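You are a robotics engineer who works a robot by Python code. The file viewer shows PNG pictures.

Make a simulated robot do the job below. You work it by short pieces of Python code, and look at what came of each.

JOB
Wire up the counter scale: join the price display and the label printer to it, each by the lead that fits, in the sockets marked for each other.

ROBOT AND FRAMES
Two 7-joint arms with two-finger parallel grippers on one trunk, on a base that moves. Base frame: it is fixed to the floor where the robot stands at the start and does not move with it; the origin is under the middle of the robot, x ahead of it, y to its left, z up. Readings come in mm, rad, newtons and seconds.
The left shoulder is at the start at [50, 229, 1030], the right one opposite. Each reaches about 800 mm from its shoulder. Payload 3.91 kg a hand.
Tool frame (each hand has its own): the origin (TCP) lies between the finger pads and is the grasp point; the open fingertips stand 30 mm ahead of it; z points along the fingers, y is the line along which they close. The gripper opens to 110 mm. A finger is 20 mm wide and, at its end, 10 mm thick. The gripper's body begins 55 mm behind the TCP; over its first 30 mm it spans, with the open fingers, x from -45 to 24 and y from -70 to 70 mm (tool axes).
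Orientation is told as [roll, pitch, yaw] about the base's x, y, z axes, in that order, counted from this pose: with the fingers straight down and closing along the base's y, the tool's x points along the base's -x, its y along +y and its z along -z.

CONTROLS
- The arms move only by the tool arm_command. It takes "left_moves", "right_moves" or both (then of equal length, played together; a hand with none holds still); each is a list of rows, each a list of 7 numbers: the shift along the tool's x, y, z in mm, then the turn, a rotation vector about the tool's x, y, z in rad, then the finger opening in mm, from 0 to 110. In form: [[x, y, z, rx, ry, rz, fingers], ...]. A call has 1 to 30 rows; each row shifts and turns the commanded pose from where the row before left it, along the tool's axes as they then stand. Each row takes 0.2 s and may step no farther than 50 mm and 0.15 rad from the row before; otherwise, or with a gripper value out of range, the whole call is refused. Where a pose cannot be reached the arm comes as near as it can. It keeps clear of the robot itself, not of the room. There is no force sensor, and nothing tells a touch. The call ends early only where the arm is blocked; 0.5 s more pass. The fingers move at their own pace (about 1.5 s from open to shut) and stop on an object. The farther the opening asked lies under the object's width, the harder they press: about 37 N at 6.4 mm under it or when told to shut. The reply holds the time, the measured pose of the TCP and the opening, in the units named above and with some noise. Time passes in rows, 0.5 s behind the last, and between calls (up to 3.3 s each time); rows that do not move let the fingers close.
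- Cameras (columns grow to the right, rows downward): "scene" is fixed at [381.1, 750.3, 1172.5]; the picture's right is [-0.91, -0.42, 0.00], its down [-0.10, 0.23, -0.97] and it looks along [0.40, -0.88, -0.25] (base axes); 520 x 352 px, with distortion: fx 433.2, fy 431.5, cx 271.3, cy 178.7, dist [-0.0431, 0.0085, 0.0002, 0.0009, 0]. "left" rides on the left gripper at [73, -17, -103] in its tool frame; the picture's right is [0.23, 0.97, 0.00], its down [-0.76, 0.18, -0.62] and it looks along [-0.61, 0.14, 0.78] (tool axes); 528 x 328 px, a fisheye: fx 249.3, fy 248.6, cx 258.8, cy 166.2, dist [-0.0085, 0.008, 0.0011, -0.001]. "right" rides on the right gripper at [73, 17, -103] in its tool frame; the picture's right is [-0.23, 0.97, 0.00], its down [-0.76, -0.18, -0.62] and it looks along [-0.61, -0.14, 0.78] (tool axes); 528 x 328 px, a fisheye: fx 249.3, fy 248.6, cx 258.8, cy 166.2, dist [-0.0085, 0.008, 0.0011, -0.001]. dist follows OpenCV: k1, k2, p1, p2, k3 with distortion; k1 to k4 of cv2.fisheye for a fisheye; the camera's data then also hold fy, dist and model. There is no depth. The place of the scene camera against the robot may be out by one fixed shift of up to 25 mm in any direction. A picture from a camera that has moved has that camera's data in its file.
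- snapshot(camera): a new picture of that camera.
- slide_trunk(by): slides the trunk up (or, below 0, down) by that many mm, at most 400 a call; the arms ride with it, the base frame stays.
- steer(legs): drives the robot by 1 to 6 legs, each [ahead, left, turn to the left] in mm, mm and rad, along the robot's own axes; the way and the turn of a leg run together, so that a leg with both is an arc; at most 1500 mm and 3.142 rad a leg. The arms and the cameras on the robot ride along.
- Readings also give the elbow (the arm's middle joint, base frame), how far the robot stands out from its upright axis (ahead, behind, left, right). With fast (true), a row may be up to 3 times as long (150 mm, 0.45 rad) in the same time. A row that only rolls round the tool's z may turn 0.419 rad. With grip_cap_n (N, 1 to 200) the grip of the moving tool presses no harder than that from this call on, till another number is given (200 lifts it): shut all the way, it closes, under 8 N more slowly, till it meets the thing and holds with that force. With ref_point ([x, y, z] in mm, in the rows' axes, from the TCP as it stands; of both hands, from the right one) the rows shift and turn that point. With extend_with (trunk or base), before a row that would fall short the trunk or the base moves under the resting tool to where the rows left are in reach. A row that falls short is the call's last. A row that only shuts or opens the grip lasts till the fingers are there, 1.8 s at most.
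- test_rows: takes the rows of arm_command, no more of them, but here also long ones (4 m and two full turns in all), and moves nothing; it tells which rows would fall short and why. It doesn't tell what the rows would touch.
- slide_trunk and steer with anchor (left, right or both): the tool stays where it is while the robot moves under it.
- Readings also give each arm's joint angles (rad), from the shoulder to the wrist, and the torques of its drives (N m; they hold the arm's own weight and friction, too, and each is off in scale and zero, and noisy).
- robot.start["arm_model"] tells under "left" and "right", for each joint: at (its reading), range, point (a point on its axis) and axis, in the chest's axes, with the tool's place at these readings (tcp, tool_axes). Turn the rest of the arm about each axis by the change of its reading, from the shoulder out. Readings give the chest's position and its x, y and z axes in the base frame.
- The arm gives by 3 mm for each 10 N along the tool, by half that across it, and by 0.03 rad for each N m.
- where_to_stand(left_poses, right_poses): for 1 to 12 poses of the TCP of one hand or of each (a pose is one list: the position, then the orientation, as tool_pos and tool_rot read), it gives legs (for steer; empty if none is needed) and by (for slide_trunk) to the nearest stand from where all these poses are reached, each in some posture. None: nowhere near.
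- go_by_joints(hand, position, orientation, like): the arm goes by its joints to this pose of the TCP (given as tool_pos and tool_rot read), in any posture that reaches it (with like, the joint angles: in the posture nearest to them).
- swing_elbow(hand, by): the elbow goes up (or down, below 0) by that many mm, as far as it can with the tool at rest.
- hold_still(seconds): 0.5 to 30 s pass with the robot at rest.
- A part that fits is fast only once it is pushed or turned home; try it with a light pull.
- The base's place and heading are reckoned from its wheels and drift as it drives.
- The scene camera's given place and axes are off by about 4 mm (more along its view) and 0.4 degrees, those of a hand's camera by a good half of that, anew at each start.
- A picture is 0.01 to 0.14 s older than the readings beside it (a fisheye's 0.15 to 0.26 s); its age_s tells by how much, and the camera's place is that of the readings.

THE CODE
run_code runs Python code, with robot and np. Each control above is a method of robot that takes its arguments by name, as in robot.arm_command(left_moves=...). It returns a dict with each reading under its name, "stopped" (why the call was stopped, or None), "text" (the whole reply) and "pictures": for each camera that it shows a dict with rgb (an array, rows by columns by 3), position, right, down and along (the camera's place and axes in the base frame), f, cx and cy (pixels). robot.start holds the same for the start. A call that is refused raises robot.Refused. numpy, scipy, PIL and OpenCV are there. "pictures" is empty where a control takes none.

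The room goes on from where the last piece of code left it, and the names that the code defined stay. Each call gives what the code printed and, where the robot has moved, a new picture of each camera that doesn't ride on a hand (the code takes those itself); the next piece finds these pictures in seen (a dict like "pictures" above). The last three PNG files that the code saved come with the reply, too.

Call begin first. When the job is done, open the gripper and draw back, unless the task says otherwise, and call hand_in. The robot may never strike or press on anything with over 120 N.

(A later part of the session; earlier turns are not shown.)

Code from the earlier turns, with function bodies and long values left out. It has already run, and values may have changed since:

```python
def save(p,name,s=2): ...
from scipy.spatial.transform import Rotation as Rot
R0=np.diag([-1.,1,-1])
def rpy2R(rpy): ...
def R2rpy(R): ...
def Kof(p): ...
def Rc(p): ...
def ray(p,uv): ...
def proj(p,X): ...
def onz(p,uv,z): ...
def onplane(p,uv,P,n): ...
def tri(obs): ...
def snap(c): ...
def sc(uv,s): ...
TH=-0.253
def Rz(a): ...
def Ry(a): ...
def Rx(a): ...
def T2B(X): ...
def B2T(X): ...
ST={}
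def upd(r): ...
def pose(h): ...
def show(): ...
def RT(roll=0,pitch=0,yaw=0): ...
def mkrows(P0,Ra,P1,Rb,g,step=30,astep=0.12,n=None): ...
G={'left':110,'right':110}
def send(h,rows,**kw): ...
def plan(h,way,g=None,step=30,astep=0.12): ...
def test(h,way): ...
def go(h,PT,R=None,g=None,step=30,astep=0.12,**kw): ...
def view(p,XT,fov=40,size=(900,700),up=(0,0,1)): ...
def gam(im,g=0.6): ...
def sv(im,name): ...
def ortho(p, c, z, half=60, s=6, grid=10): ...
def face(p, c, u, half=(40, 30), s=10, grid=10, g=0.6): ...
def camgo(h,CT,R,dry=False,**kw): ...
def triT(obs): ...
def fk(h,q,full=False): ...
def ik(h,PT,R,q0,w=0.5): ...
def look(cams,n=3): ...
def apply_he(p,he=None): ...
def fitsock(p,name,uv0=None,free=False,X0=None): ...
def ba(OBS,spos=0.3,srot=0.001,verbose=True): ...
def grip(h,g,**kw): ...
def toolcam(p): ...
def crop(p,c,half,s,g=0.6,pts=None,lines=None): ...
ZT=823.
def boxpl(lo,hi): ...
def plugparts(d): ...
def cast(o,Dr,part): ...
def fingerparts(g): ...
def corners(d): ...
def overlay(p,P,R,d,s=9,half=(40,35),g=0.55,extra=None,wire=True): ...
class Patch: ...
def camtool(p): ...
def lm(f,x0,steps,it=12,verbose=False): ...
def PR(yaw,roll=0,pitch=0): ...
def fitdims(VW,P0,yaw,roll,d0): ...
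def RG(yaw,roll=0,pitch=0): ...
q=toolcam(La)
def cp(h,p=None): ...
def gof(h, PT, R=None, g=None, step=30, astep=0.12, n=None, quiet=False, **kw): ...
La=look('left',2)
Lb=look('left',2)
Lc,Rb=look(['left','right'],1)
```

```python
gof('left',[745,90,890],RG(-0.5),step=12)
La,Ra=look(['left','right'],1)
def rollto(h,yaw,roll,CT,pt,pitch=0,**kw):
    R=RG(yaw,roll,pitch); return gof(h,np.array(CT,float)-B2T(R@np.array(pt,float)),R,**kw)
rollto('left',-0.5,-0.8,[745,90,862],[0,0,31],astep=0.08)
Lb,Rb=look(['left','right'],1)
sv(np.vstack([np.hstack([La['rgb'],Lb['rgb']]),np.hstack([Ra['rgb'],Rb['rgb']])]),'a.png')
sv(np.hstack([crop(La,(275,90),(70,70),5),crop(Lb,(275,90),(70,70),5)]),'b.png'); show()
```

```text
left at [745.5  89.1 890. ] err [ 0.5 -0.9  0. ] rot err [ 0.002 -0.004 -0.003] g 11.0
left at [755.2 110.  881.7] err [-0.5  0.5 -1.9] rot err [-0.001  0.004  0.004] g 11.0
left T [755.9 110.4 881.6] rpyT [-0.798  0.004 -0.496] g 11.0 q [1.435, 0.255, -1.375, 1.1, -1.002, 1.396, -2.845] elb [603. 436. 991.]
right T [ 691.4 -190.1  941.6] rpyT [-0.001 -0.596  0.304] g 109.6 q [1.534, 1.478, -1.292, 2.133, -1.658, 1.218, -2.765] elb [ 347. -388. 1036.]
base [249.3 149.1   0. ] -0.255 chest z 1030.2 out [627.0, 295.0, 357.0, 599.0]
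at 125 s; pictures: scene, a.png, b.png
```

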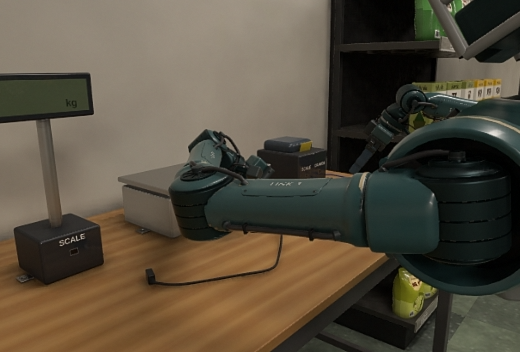

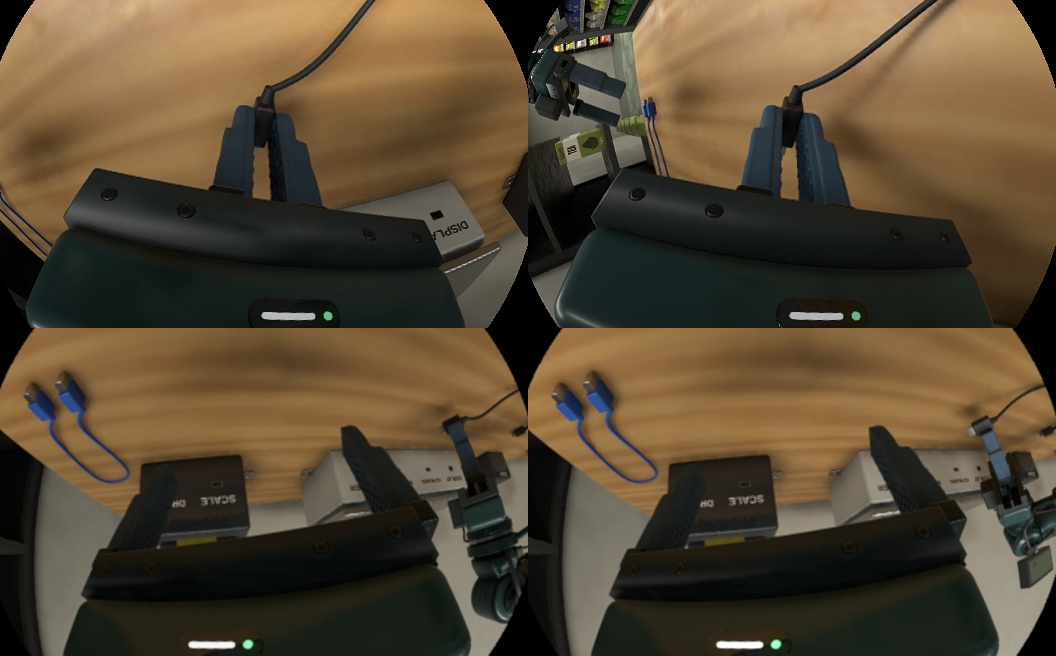

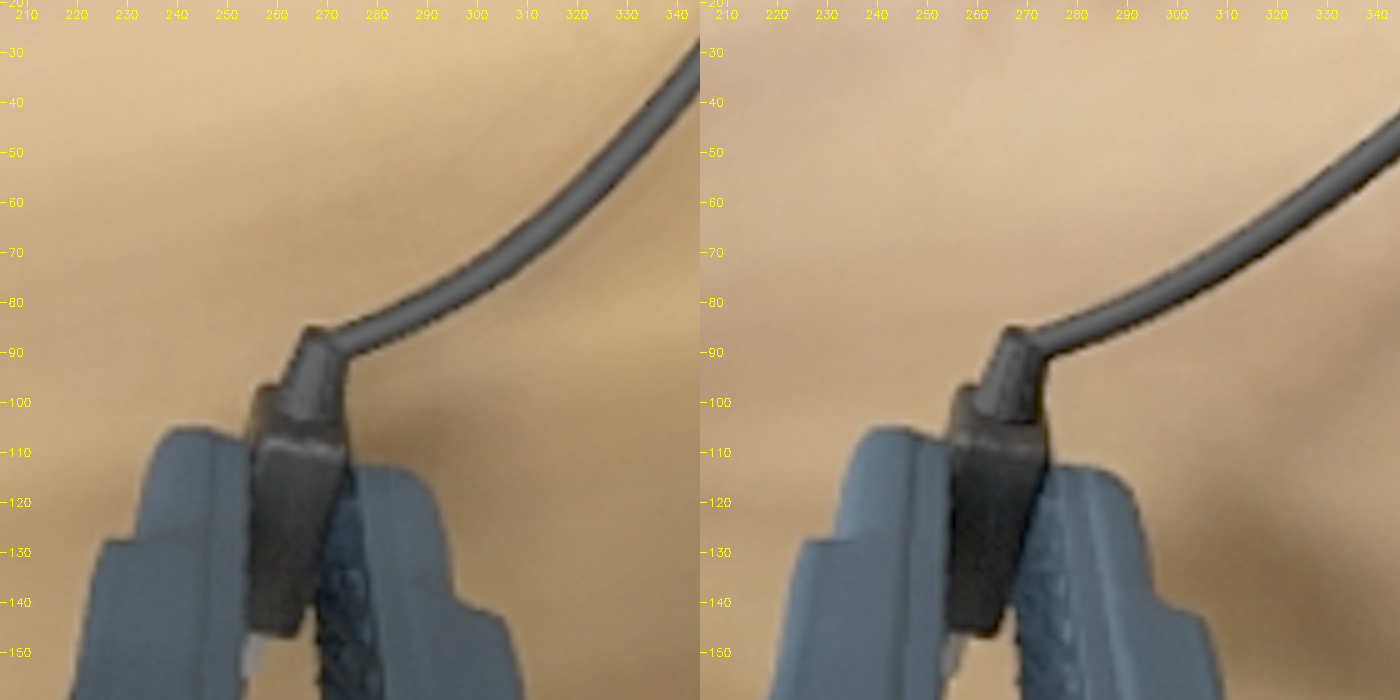

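```python
rollto('left',-0.5,0,[745,110,862],[0,0,31],astep=0.08)
def tcpfor(R,CT,pt): return np.array(CT,float)-B2T(R@np.array(pt,float))
q0=np.array(ST['left_joint angles']); print(q0)
for C,yaw in[([745,110,833],-0.5),([720,130,833],-0.5),([720,130,833],-0.9),([720,180,833],-0.5),([720,130,833],-1.2)]:
    R=RG(yaw,0.8); print(C,yaw,ik('left',tcpfor(R,C,[0,0,31]),R,q0)); test('left',[(tcpfor(R,np.array(C)+[0,0,25],[0,0,31]),R),(tcpfor(R,C,[0,0,31]),R)])
```

```text
left at [745.9 109.6 892.8] err [ 0.9 -0.4 -0.2] rot err [ 0.004 -0.003 -0.002] g 11.0
[ 1.752  0.061 -1.684  1.229 -1.37   1.536 -2.485]
[745, 110, 833] -0.5 (array([ 1.634, -0.351, -1.847,  1.023, -1.898,  1.951, -2.341]), np.float64(0.00588788495175314), array([ 584.63 ,  252.859, 1048.71 ]))
every row is in reach
[720, 130, 833] -0.5 (array([ 1.817, -0.318, -2.03 ,  1.238, -1.611,  1.82 , -2.187]), np.float64(0.000605636235338371), array([ 582.75 ,  263.605, 1097.895]))
every row is in reach
[720, 130, 833] -0.9 (array([ 1.886, -0.193, -2.019,  1.578, -1.798,  1.661, -2.304]), np.float64(0.0008301422162106281), array([ 589.221,  300.45 , 1121.273]))
every row is in reach
[720, 180, 833] -0.5 (array([ 1.85 , -0.161, -2.039,  1.446, -1.635,  1.797, -2.132]), np.float64(0.0007298361581284969), array([ 594.534,  310.331, 1110.994]))
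every row is in reach
[720, 130, 833] -1.2 (array([ 1.908, -0.076, -2.017,  1.794, -1.977,  1.542, -2.424]), np.float64(0.0012072733848331168), array([ 593.974,  336.226, 1129.96 ]))
every row is in reach
at 128 s; pictures: scene
```

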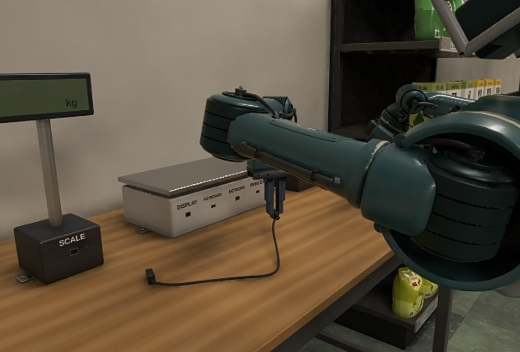

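```python
rollto('left',-0.6,0,[740,30,862],[0,0,31],step=12)
rollto('left',-0.6,0,[735,110,858],[0,0,31],step=12)
rollto('left',-0.6,0.75,[735,110,850],[0,0,30.7],astep=0.08)
rollto('left',-0.6,0.75,[735,110,836],[0,0,30.7],step=4)
La,Ra=look(['left','right'],2)
save(La,'left.png'); save(Ra,'right.png'); show()
```

```text
left at [739.2  31.  892.3] err [-0.8  1.  -0.7] rot err [-0.    -0.002  0.007] g 11.0
left at [735.1 108.5 888.8] err [ 0.1 -1.5 -0.2] rot err [ 0.001 -0.004 -0.004] g 11.0
left at [724.6  94.3 871.3] err [ 1.4  1.6 -1.2] rot err [ 0.003  0.007 -0.001] g 11.0
left at [721.9  91.6 859.3] err [-1.3 -1.1  0.8] rot err [-0.007 -0.002 -0.002] g 11.0
left T [721.7  92.4 858.6] rpyT [ 0.746 -0.004 -0.603] g 11.0 q [1.817, -0.321, -1.997, 1.204, -1.653, 1.763, -2.297] elb [ 582.  264. 1100.]
right T [ 691.4 -190.1  941.6] rpyT [-0.001 -0.596  0.304] g 109.6 q [1.524, 1.482, -1.3, 2.136, -1.667, 1.204, -2.763] elb [ 348. -387. 1038.]
base [249.2 149.    0. ] -0.255 chest z 1036.2 out [498.0, 295.0, 295.0, 599.0]
at 136 s; pictures: scene, left.png, right.png
```

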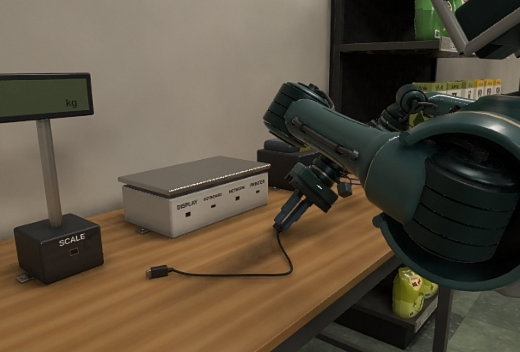

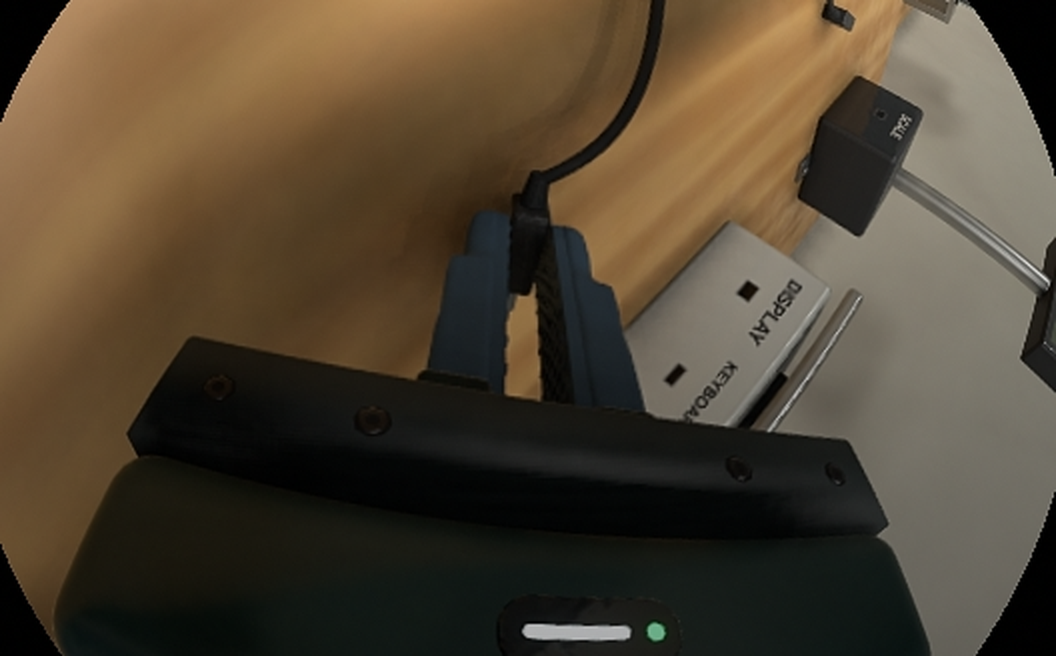

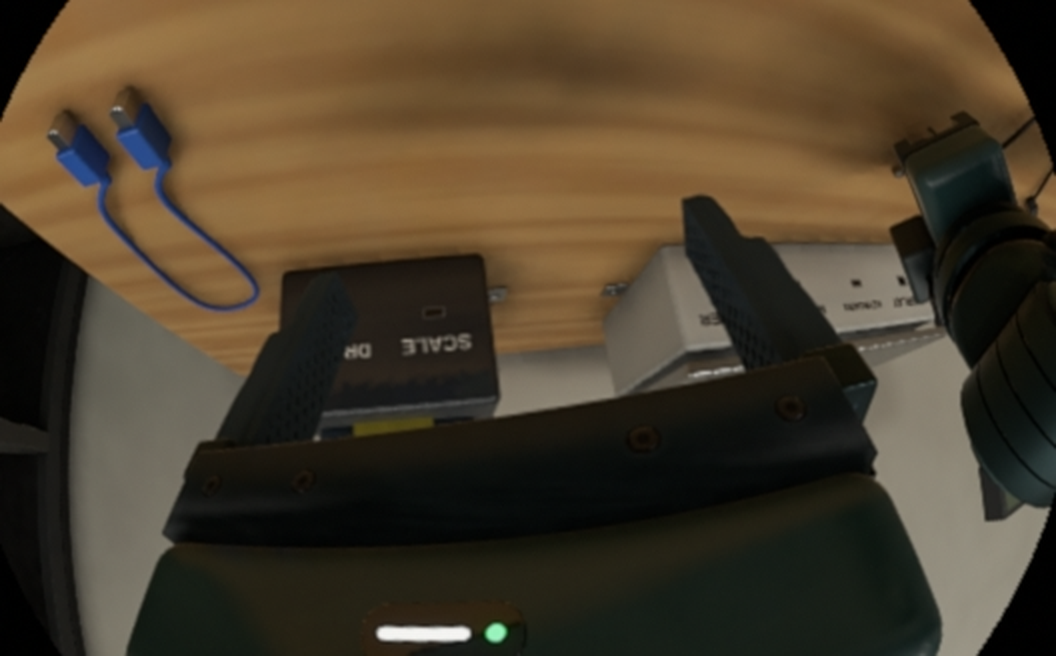

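```python
def rel(h,dT,n=1,g=None,**kw):
    if g is not None: G[h]=g
    P,R=pose(h); d=R.T@T2B(dT)/n
    return send(h,[[*map(float,d),0,0,0,G[h]]]*n,**kw)
def jac(h):
    q=np.array(ST[h+'_joint angles']); P,R=fk(h,q)
    return np.array([B2T(fk(h,q+1e-4*np.eye(7)[i])[0]-P)/1e-4/1000 for i in range(7)])
def tq(h): return np.array(ST[h+'_joint torques'])
def force(h,t0): return -np.linalg.lstsq(jac(h),tq(h)-t0,rcond=None)[0]
t0=tq('left')
for i in range(4):
    rel('left',[0,0,-1]); P,R=cp('left'); print(B2T(P+R@[0,0,30.7]).round(1),B2T(pose('left')[0]).round(1),tq('left'),force('left',t0).round(1))
```

```text
[734.7 109.  835.5] [722.1  92.1 859.2] [12.8   1.46  4.21 -2.52 -0.52  0.44  0.01] [-0.7  1.6  1.3]
[734.6 108.9 835.4] [722.1  92.1 859.1] [13.24  1.51  4.34 -2.04 -0.49  0.51 -0.06] [ 0.7  0.9 -0.1]
[733.9 109.  833.5] [722.7  92.6 856.9] [12.96  1.57  4.41 -2.2  -0.43  0.57 -0.01] [0.5 0.9 0.4]
[735.2 108.6 833.3] [722.5  91.6 855.2] [12.9   1.46  4.16 -2.65 -0.55  0.41 -0.08] [-1.1  1.8  1.2]
at 138 s; pictures: scene
```

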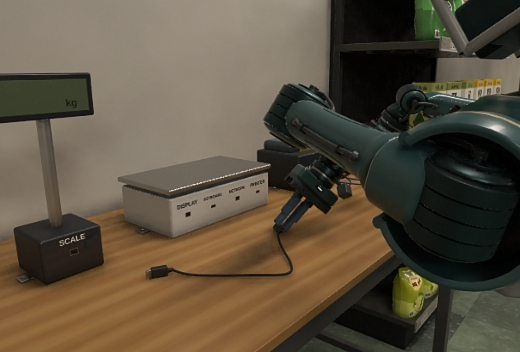

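```python
def tqa(h,n=3):
    a=[tq(h)]
    for i in range(n-1): upd(robot.hold_still(seconds=0.5)); a.append(tq(h))
    return np.mean(a,0)
def forcea(h,t0,n=3): return -np.linalg.lstsq(jac(h),tqa(h,n)-t0,rcond=None)[0]
t0=tqa('left',4)
for i in range(3):
    rel('left',[0,0,-1]); P,R=cp('left'); F=forcea('left',t0); print(B2T(P+R@[0,0,30.7]).round(1),B2T(pose('left')[0]).round(1),F.round(1))
    if F[2]>2.5: break
Lb=look('left',2); sv(np.hstack([crop(La,(265,115),(45,50),7),crop(Lb,(265,115),(45,50),7)]),'b.png')
```

```text
[735.2 108.6 833. ] [722.4  91.5 854.9] [0.2 0.5 2.6]
at 142 s; pictures: scene, b.png
```

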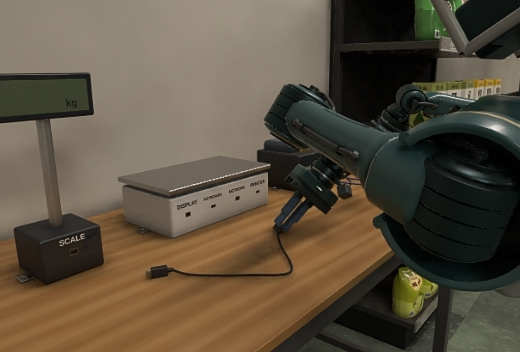

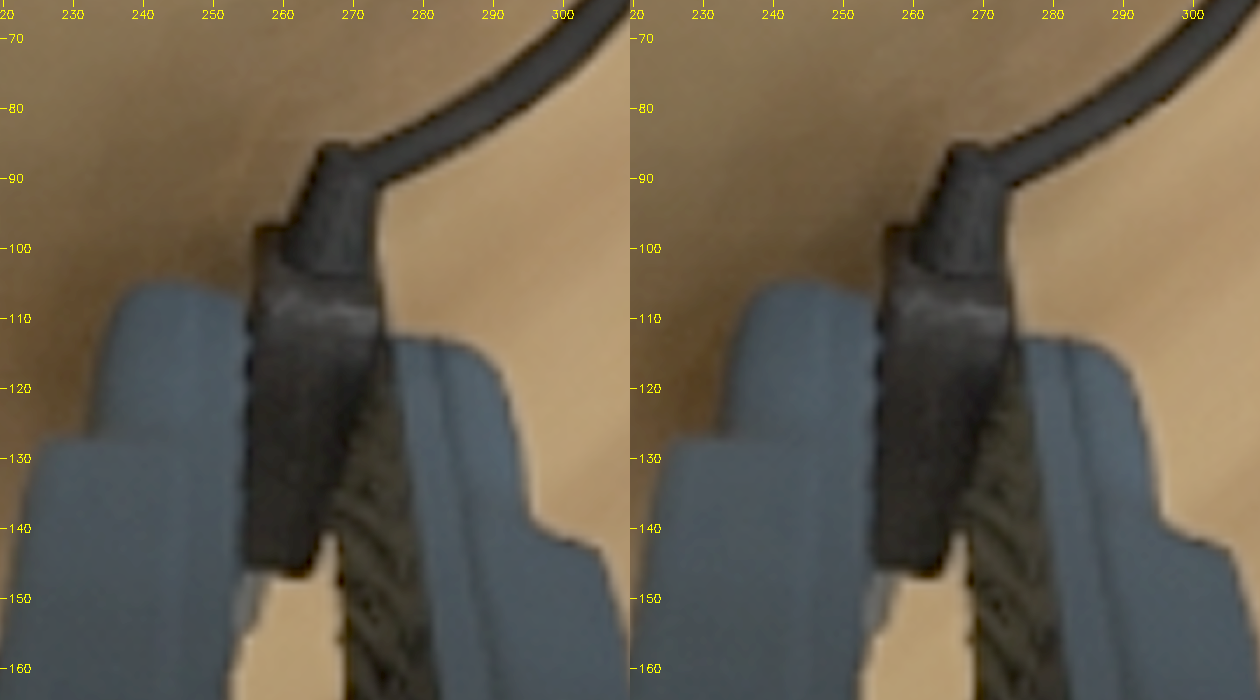

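```python
G['left']=16
send('left',[[0,0,-1.5,0,0,0,14.5],[0,0,-1.8,0,0,0,16],[0,0,0,0,0,0,16]])
Lc=look('left',1); print(forcea('left',t0))
hd=np.array([np.cos(-0.6-np.pi/2),np.sin(-0.6-np.pi/2),0])
rel('left',hd*8,n=5); Ld=look('left',1)
rel('left',hd*14+[0,0,1],n=7); Le=look('left',1)
sv(np.hstack([crop(p,(270,100),(45,60),6) for p in(Lc,Ld,Le)]),'b.png')
```

```text
[ 0.186 -0.406  0.308]
at 148 s; pictures: scene, b.png
```

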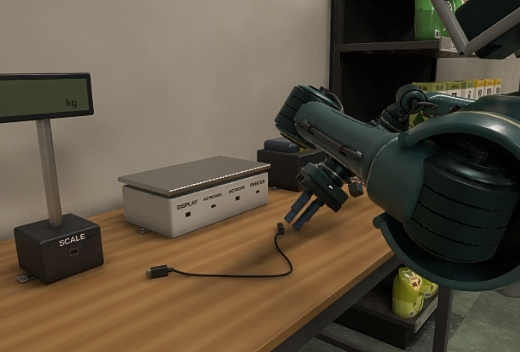

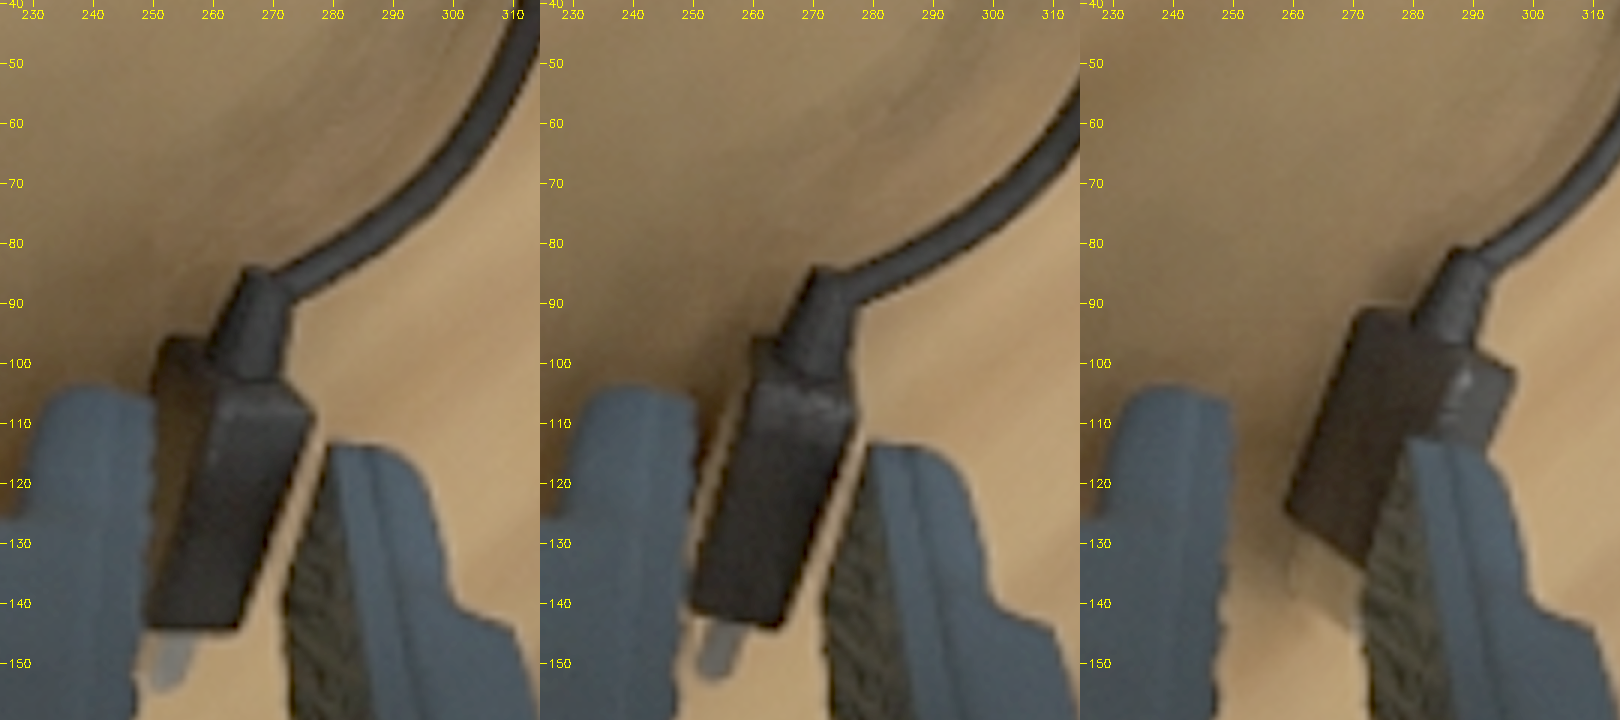

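```python
rel('left',hd*10+[0,0,25],n=4)
gof('left',[735,105,895],RG(-0.6),g=28,astep=0.1)
La=look('left',2)
def fittable(VW,P0,yaw,roll,d,it=8):
    P0=np.array(P0,float)
    for rep in range(2):
        pa=[Patch(p,P0,PR(yaw,roll),d,ss=3) for p in VW]
        def f(x): return np.concatenate([a.res(np.r_[x[:2],P0[2]],PR(x[2],roll),d) for a in pa])
        x,e=lm(f,np.r_[P0[:2],yaw],[.4,.4,.025],it=it); P0=np.r_[x[:2],P0[2]]; yaw=x[2]
    print('plug',B2T(P0).round(1),'yaw',round(yaw,3),'rms',round(e,2)); return P0,yaw
DK=np.array([26.5,17.5,10.3,9.5,12,4.5,.8])
sv(crop(La,(265,100),(70,60),7),'a.png')
```

```text
left at [734.4 105.4 895.5] err [-0.6  0.4  0.5] rot err [-0.002 -0.    -0.002] g 28.2
at 153 s; pictures: scene, a.png
```

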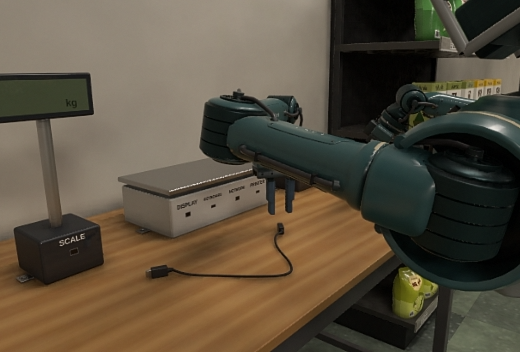

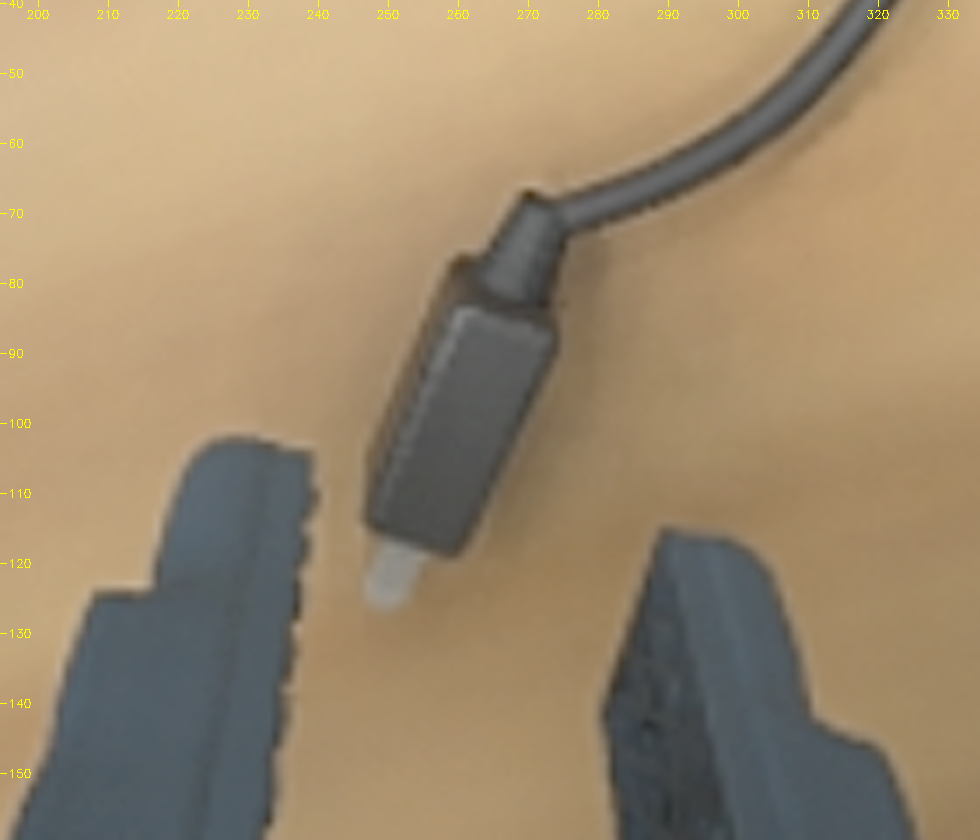

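```python
P0=onz(La,(253.5,117.3),ZT+17.5)-[0,0,8.75]
Pk,yk=fittable([La],P0,-0.75,np.pi/2,DK)
sv(overlay(La,Pk,PR(yk,np.pi/2),DK),'a.png')
def testboth(wl,wr):
    rl=plan('left',wl,step=2000,astep=3); rr=plan('right',wr,step=2000,astep=3)
    r=robot.test_rows(left_moves=rl,right_moves=rr); print(r['text'])
def handposes(OT,yaw,sgn,rollA=0.785,pitchB=-0.4,xa=-6,za=-4,xb=-8.5,yb=6.5):
    # sgn=-1: A is the left hand (rolled -), B the right hand; OT: plug origin (front face centre)
    S=Rz(TH)@Rz(yaw)@Rx(sgn*rollA); O=T2B(OT)
    RA=S@R0; PA=O+S@[xa,0,za]-RA@[10,0,30]
    SB=S@Rx(-sgn*np.pi/2); RB=SB@Ry(pitchB)@R0; PB=O+SB@[xb,0,-yb]-RB@[-10,0,30]
    return B2T(PA),RA,B2T(PB),RB
PA,RA,PB,RB=handposes([720,130,890],0,-1)
print(PA,PB,R2rpy(Rz(-TH)@RB))
G['left']=11;G['right']=30
testboth([(PA,RA),(PA,RA),(PA,RA)],[(PB-B2T(RB[:,2])*100,RB),(PB-B2T(RB[:,2])*40,RB),(PB,RB)])
print(ik('left',PA,RA,np.array(ST['left_joint angles'])),ik('right',PB,RB,np.array([1.5,0.6,-1.4,1.7,-1.5,1.2,-2.3])))
G['left']=28;G['right']=110
```

```text
plug [740.8  97.2 831.8] yaw -0.763 rms 3.17
[724.    148.377 908.392] [690.607 117.806 902.184] [ 0.827 -0.279 -0.291]
every row is in reach
(array([ 1.478,  0.604, -1.427,  1.694, -1.229,  0.986, -2.162]), np.float64(0.0016580022488225567), array([ 566.855,  537.515, 1014.37 ])) (array([ 1.259,  0.785, -1.256,  2.148, -1.969,  0.939, -1.6  ]), np.float64(0.0023352036850906002), array([ 521.67 , -285.963,  970.81 ]))
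at 153 s; pictures: scene, a.png
```

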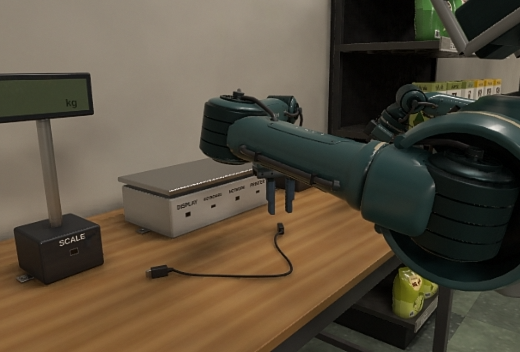

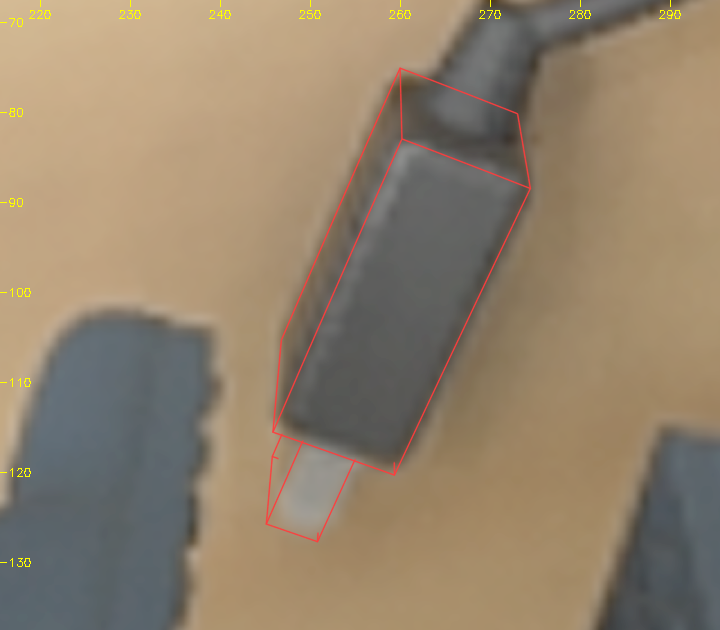

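```python
def graspA(h,Pk,yk,xa=-6.5,za=-4,g=28,flip=False):
    S=Rz(TH)@Rz(yk); RA=S@R0; PA=Pk+S@[xa,0,za]-RA@[10,0,30]
    if flip: RA=RA@Rz(np.pi)
    gof(h,B2T(PA)+[0,0,22],RA,g=g); gof(h,B2T(PA)+[0,0,5],RA,step=8); gof(h,B2T(PA),RA,step=3)
    return PA,RA
PA,RA=graspA('left',Pk,yk)
Lb=look('left',2); sv(overlay(Lb,Pk,PR(yk,np.pi/2),DK,half=(50,40)),'a.png')
```

```text
left at [744.2  95.2 879.3] err [ 0.8  0.4 -0.4] rot err [ 0.002 -0.    -0.002] g 28.2
left at [745.5  95.1 863.1] err [2.2 0.3 0.4] rot err [ 0.002 -0.003 -0.   ] g 28.2
left at [742.6  95.3 858.1] err [-0.7  0.5  0.4] rot err [-0.005  0.004  0.002] g 28.2
at 156 s; pictures: scene, a.png
```

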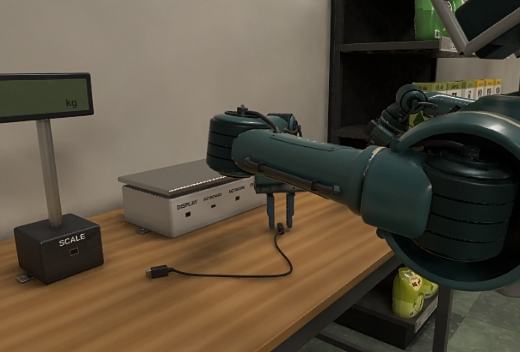

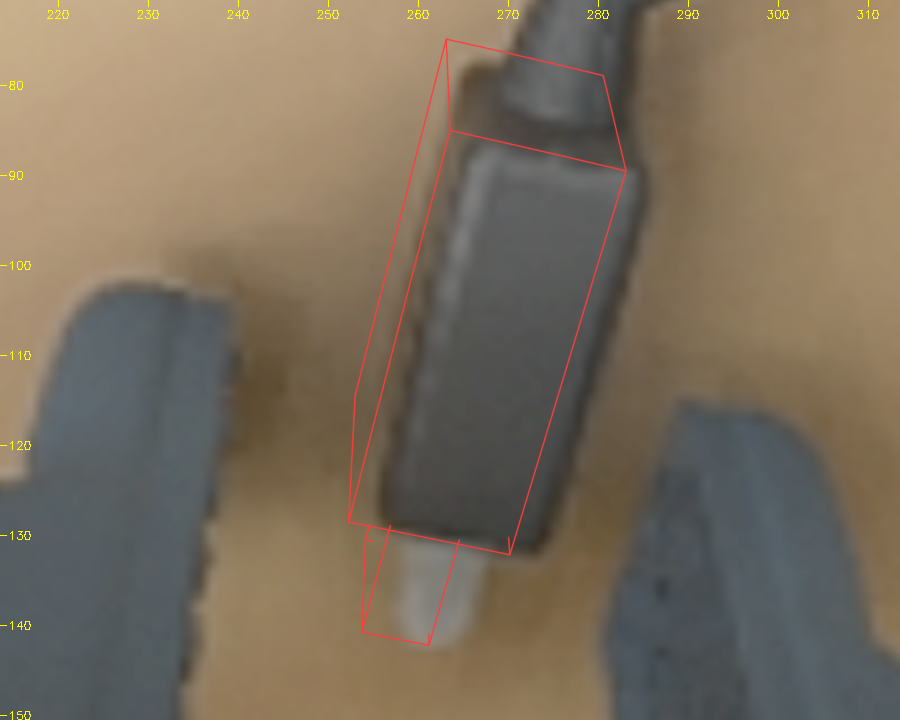

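```python
grip('left',0,grip_cap_n=25)
rel('left',[0,0,25],n=4)
PA,RA,PB,RB=handposes([720,130,880],0,-1)
gof('left',PA,RA,step=10,astep=0.08)
go('right',PB-B2T(RB[:,2])*90,RB,g=34)
gof('right',PB-B2T(RB[:,2])*45,RB,step=15)
La,Ra=look(['left','right'],2)
save(La,'left.png');save(Ra,'right.png'); show()
```

```text
left grip 11.0
left at [721.2 147.7 897.1] err [-2.8 -0.6 -1.2] rot err [-0.006  0.002 -0.   ] g 10.9
right at [657.7  59.6 950. ] [ 0.824 -0.279 -0.296] g 34.3
right at [671.6  89.7 920.5] err [-1.5  1.2 -1. ] rot err [-0.003  0.001  0.002] g 34.3
left T [723.  149.5 897. ] rpyT [-0.788  0.002 -0.001] g 10.9 q [1.468, 0.606, -1.435, 1.696, -1.23, 0.974, -2.171] elb [ 568.  538. 1006.]
right T [672.7  87.2 921. ] rpyT [ 0.824 -0.277 -0.287] g 34.3 q [1.422, 0.929, -1.353, 2.234, -1.834, 0.876, -1.609] elb [ 500. -319. 1002.]
base [249.3 149.1   0. ] -0.255 chest z 1030.3 out [522.0, 295.0, 453.0, 529.0]
at 166 s; pictures: scene, left.png, right.png
```

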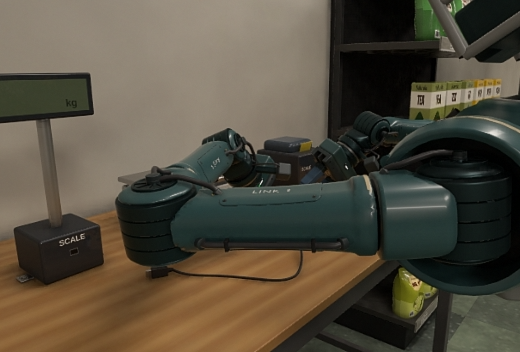

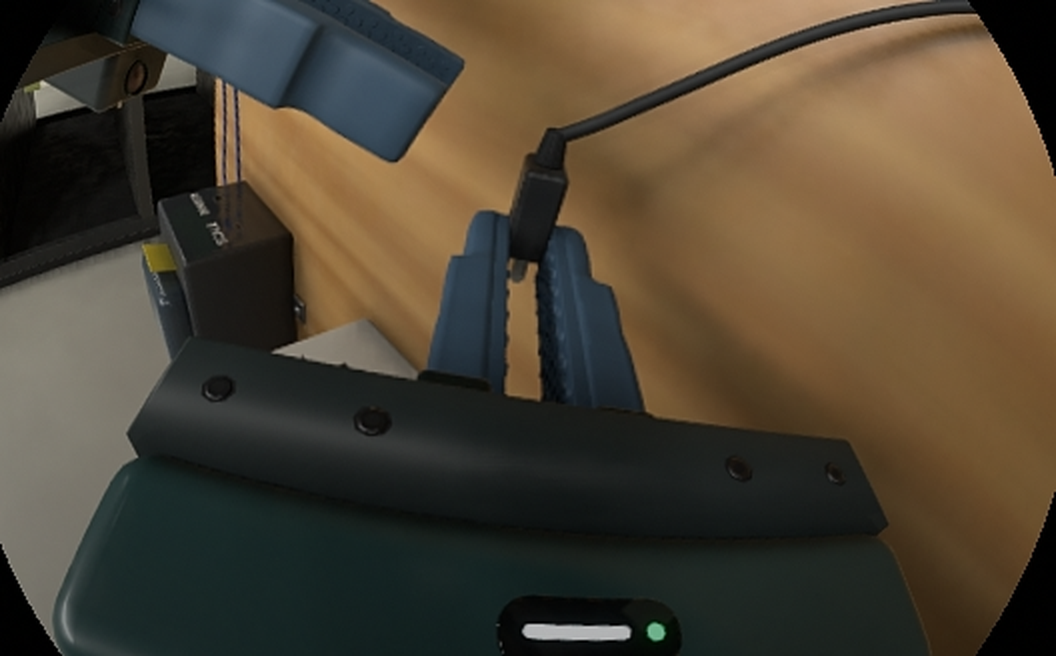

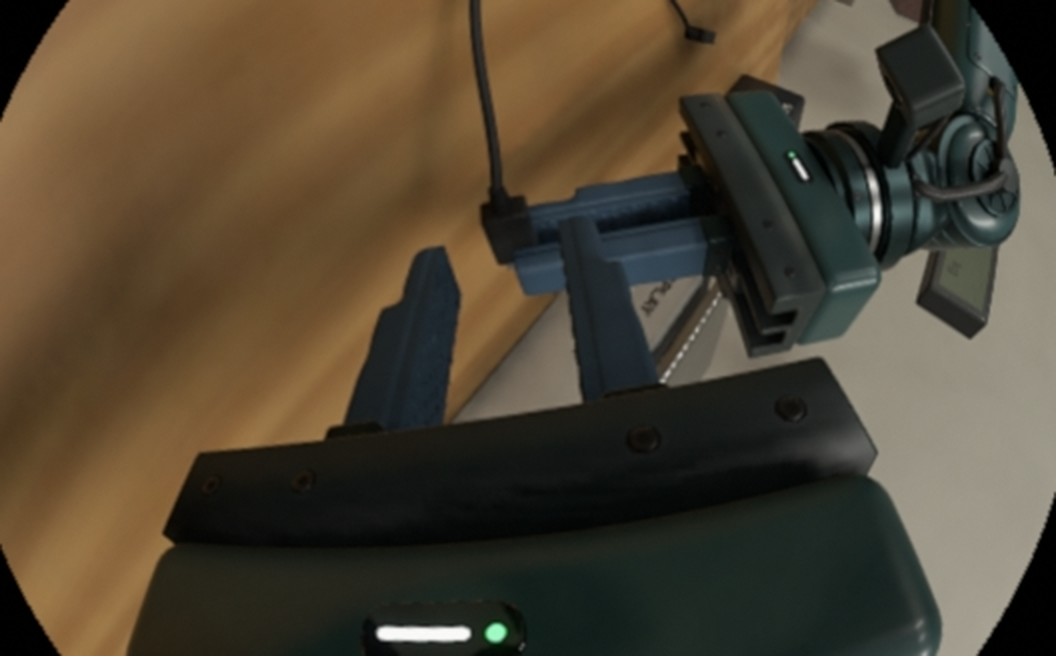

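```python
def inhand(pA,pB,t0,pitch0,roll,d,sy=0.7,show_=True,name='a.png',sz=2.0):
    # plug held by the hand of pA. plug axes = Rtool@R0@Ry(pitch)@Rx(roll); t = origin in tool frame
    Pg,Rg=camtool(pA); hands=[(Pg,Rg,pA['g'])]+([(*camtool(pB),pB['g'])] if pB is not None and pB['cam']!='scene' else [])
    def ps(x): return Pg+Rg@x[:3],Rg@R0@Ry(x[3])@Rx(roll)
    x=np.r_[t0,pitch0,0,0]; x00=x.copy()
    for rep in range(2):
        pa=Patch(pA,*ps(x),d,ss=3,hands=hands); pb=Patch(pB,*ps(x),d,ss=3,hands=hands) if pB is not None else None
        def f(x):
            P,R=ps(x); r=[pa.res(P,R,d),[(x[2]-x00[2])*25/sz],x[4:]*25]
            if pb is not None: r.append(pb.res(P+Rc(pB)[:,:2]@x[4:],R,d))
            return np.concatenate(r)
        x,e=lm(f,x,[.4,.4,.4,.025,.4,.4],it=7)
    P,R=ps(x); print('in tool',x[:3].round(2),'pitch',x[3].round(3),'off',x[4:].round(2),'rms',e.round(2),'world',B2T(P).round(1))
    ims=[overlay(pA,P,R,d,half=(40,40))]+([overlay(pB,P+Rc(pB)[:,:2]@x[4:],R,d,half=(40,40))] if pB is not None else [])
    sv(np.hstack(ims),name); return x,P,R
x,P,R=inhand(La,Ra,[3,0,26.3],0,np.pi/2,DK)
```

```text
in tool [ 1.04  1.21 28.76] pitch 0.007 off [-0.91  1.65] rms 4.73 world [720.4 128.  876.1]
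at 166 s; pictures: a.png
```

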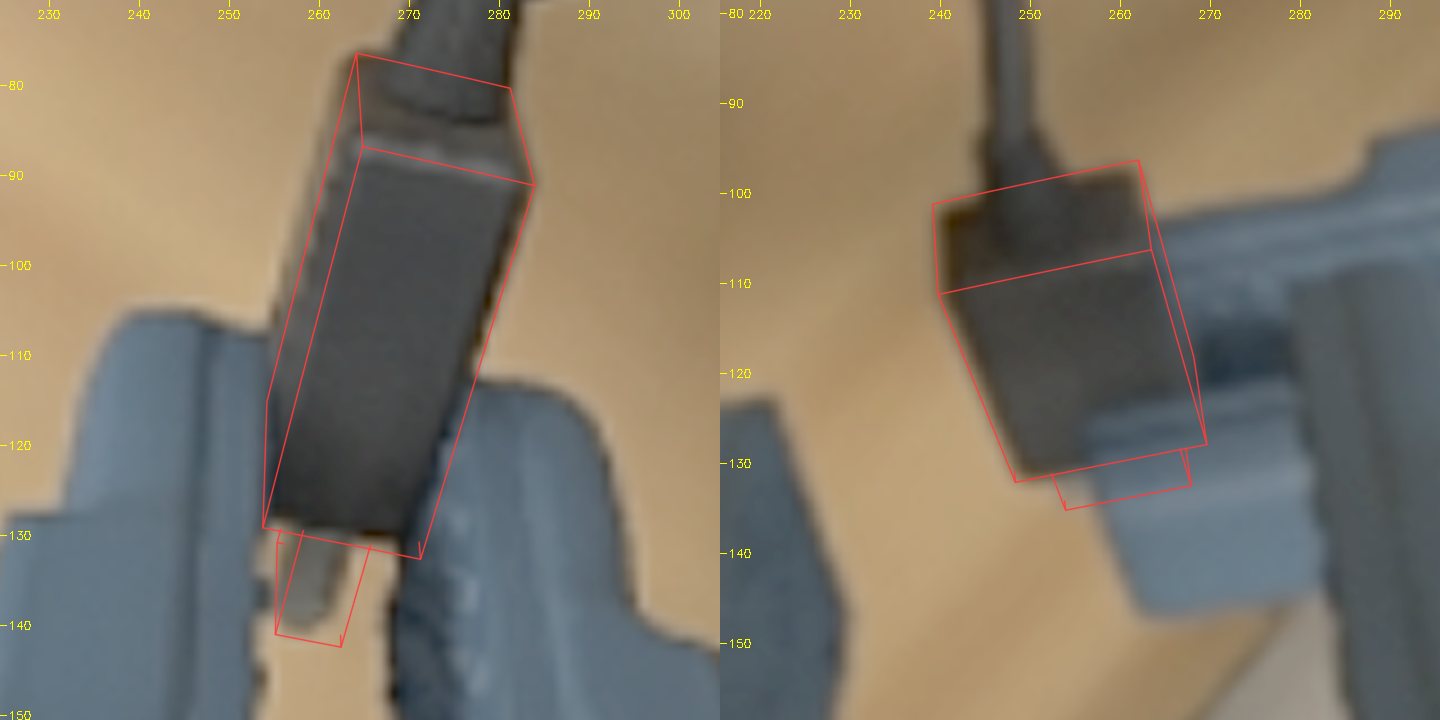

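```python
def Bpose(pA,t,pitch,sgn,pitchB=-0.4,xb=-9,yb=6.5):
    Pg,Rg=camtool(pA); S=Rg@R0@Ry(pitch); O=Pg+Rg@np.array(t,float)
    SB=S@Rx(-sgn*np.pi/2); RB=SB@Ry(pitchB)@R0; PB=O+SB@[xb,0,-yb]-RB@[-10,0,30]
    return B2T(PB),RB,O,S
PB,RB,O,S=Bpose(La,[2.5,0.3,27.3],0,-1)
gof('right',PB-B2T(RB[:,2])*20,RB,step=8)
gof('right',PB-B2T(RB[:,2])*8,RB,step=4)
La,Ra=look(['left','right'],2)
def two(a,b,name='a.png',c=(260,115),half=(55,50),s=7): sv(np.hstack([crop(a,c,half,s),crop(b,c,half,s)]),name)
two(La,Ra)
```

```text
right at [680.6 104.3 904.1] err [-0.7  0.9  0.9] rot err [ 0.003 -0.003  0.003] g 34.3
right at [685.4 110.5 895.2] err [-0.5 -0.7 -0.1] rot err [ 0.001 -0.002 -0.005] g 34.3
at 169 s; pictures: scene, a.png
```

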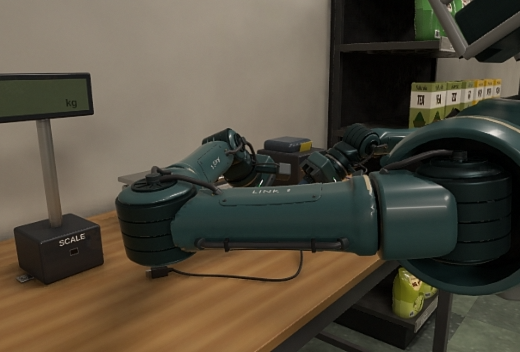

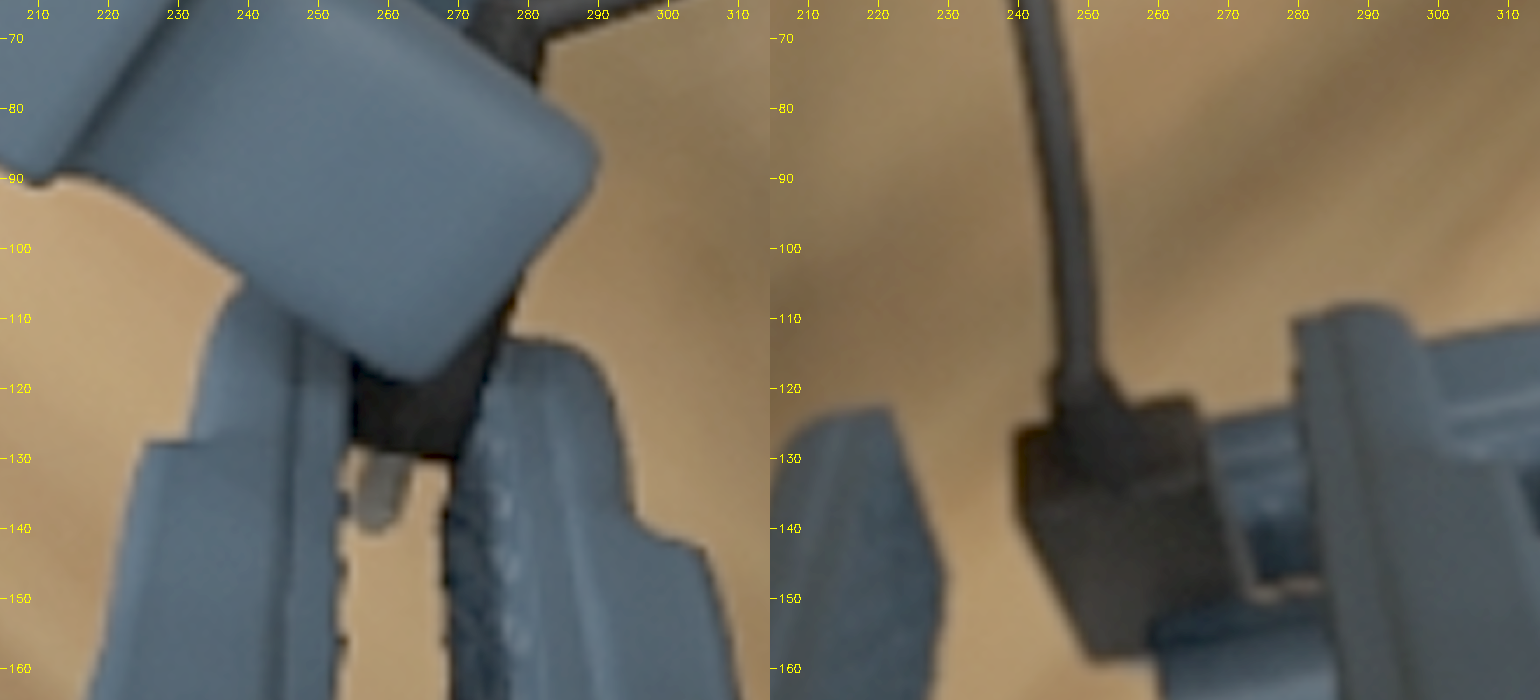

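```python
def fingerlines(p,Pg,Rg,g,sides=(-1,1)):
    L=[]
    for s in sides:
        a=g/2+.5
        for yy in(s*a,s*(a+10)):
            C=[[10,yy,5],[10,yy,30],[-10,yy,30],[-10,yy,5]]; uv=proj(p,Pg+np.array(C)@Rg.T); L+=[(uv[i],uv[i+1]) for i in range(3)]
    return L
DK=np.array([26,17,10.2,9,12,4.5,.8])
def check(pA,pB,O,S,d):
    Rp=S@Rx(np.pi/2)
    sv(np.hstack([overlay(pA,O,Rp,d,s=8,half=(48,48),extra=fingerlines(pA,*camtool(pB),pB['g'])),overlay(pB,O,Rp,d,s=8,half=(48,48),extra=fingerlines(pB,*camtool(pA),pA['g']))]),'a.png')
check(La,Ra,O,S,DK)
```

```text
at 169 s; pictures: a.png
```

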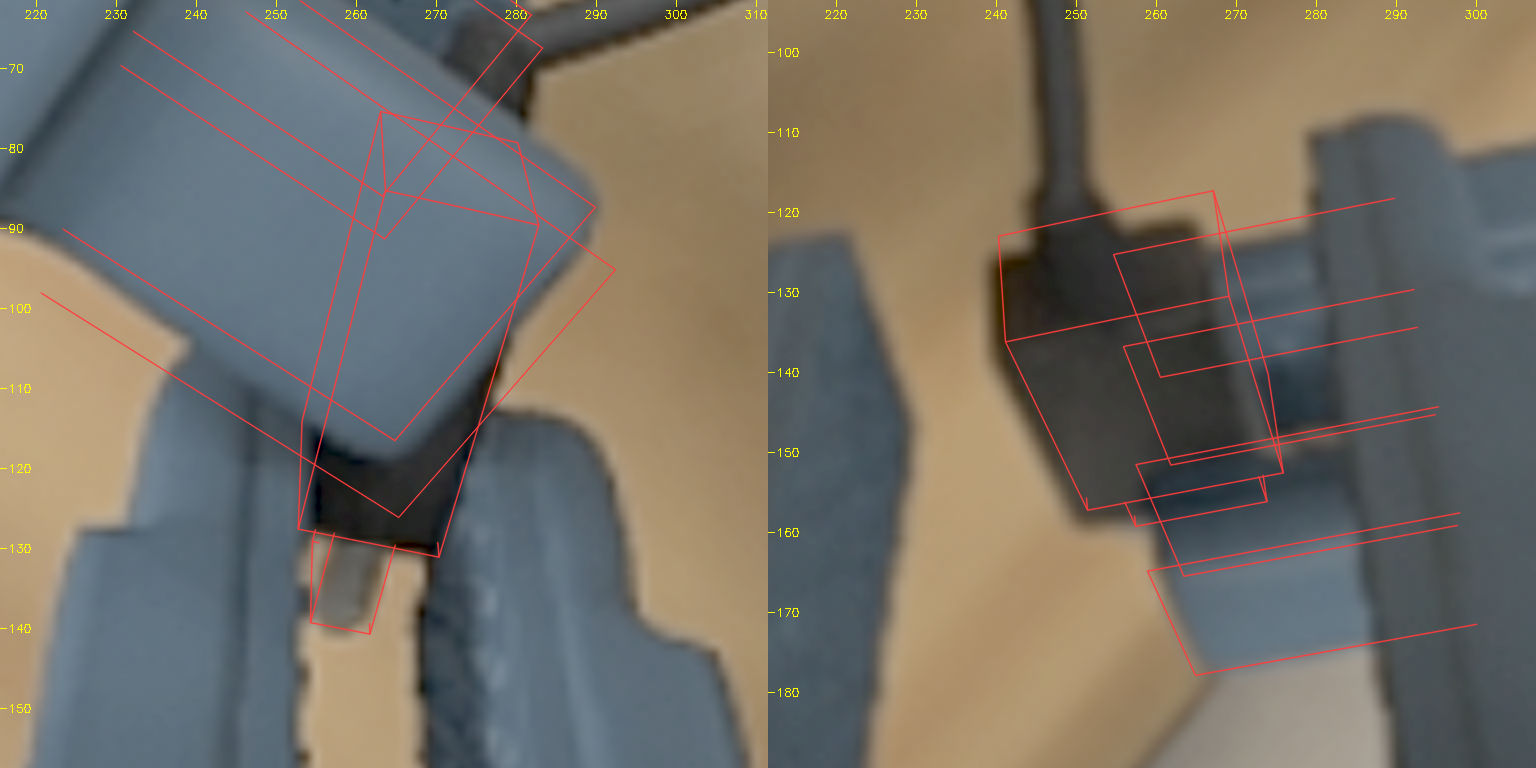

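```python
send('right',[[0,-0.2,4,0,0,0,28]]*2)
La,Ra=look(['left','right'],1)
grip('right',0,grip_cap_n=45)
Lb,Rb=look(['left','right'],1)
grip('left',26)
send('left',[[0,0,-4,0,0,0,26]]*4+[[-2,0,-10,0,0,0,26]]*3)
Lc,Rc_=look(['left','right'],2)
sv(np.vstack([np.hstack([crop(p,(260,115),(50,55),5) for p in r]) for r in((La,Lb,Lc),(Ra,Rb,Rc_))]),'a.png'); show()
```

```text
right grip 16.8
left grip 26.0
left T [729.  181.7 929.7] rpyT [-0.788  0.002 -0.001] g 26.0 q [1.503, 0.674, -1.377, 1.689, -1.161, 1.066, -2.217] elb [ 558.  557. 1019.]
right T [689.1 114.8 889.6] rpyT [ 0.824 -0.28  -0.295] g 16.8 q [1.36, 0.815, -1.396, 2.157, -1.977, 0.853, -1.548] elb [ 517. -294.  985.]
base [249.2 149.    0. ] -0.255 chest z 1030.3 out [528.0, 295.0, 474.0, 504.0]
at 175 s; pictures: scene, a.png
```

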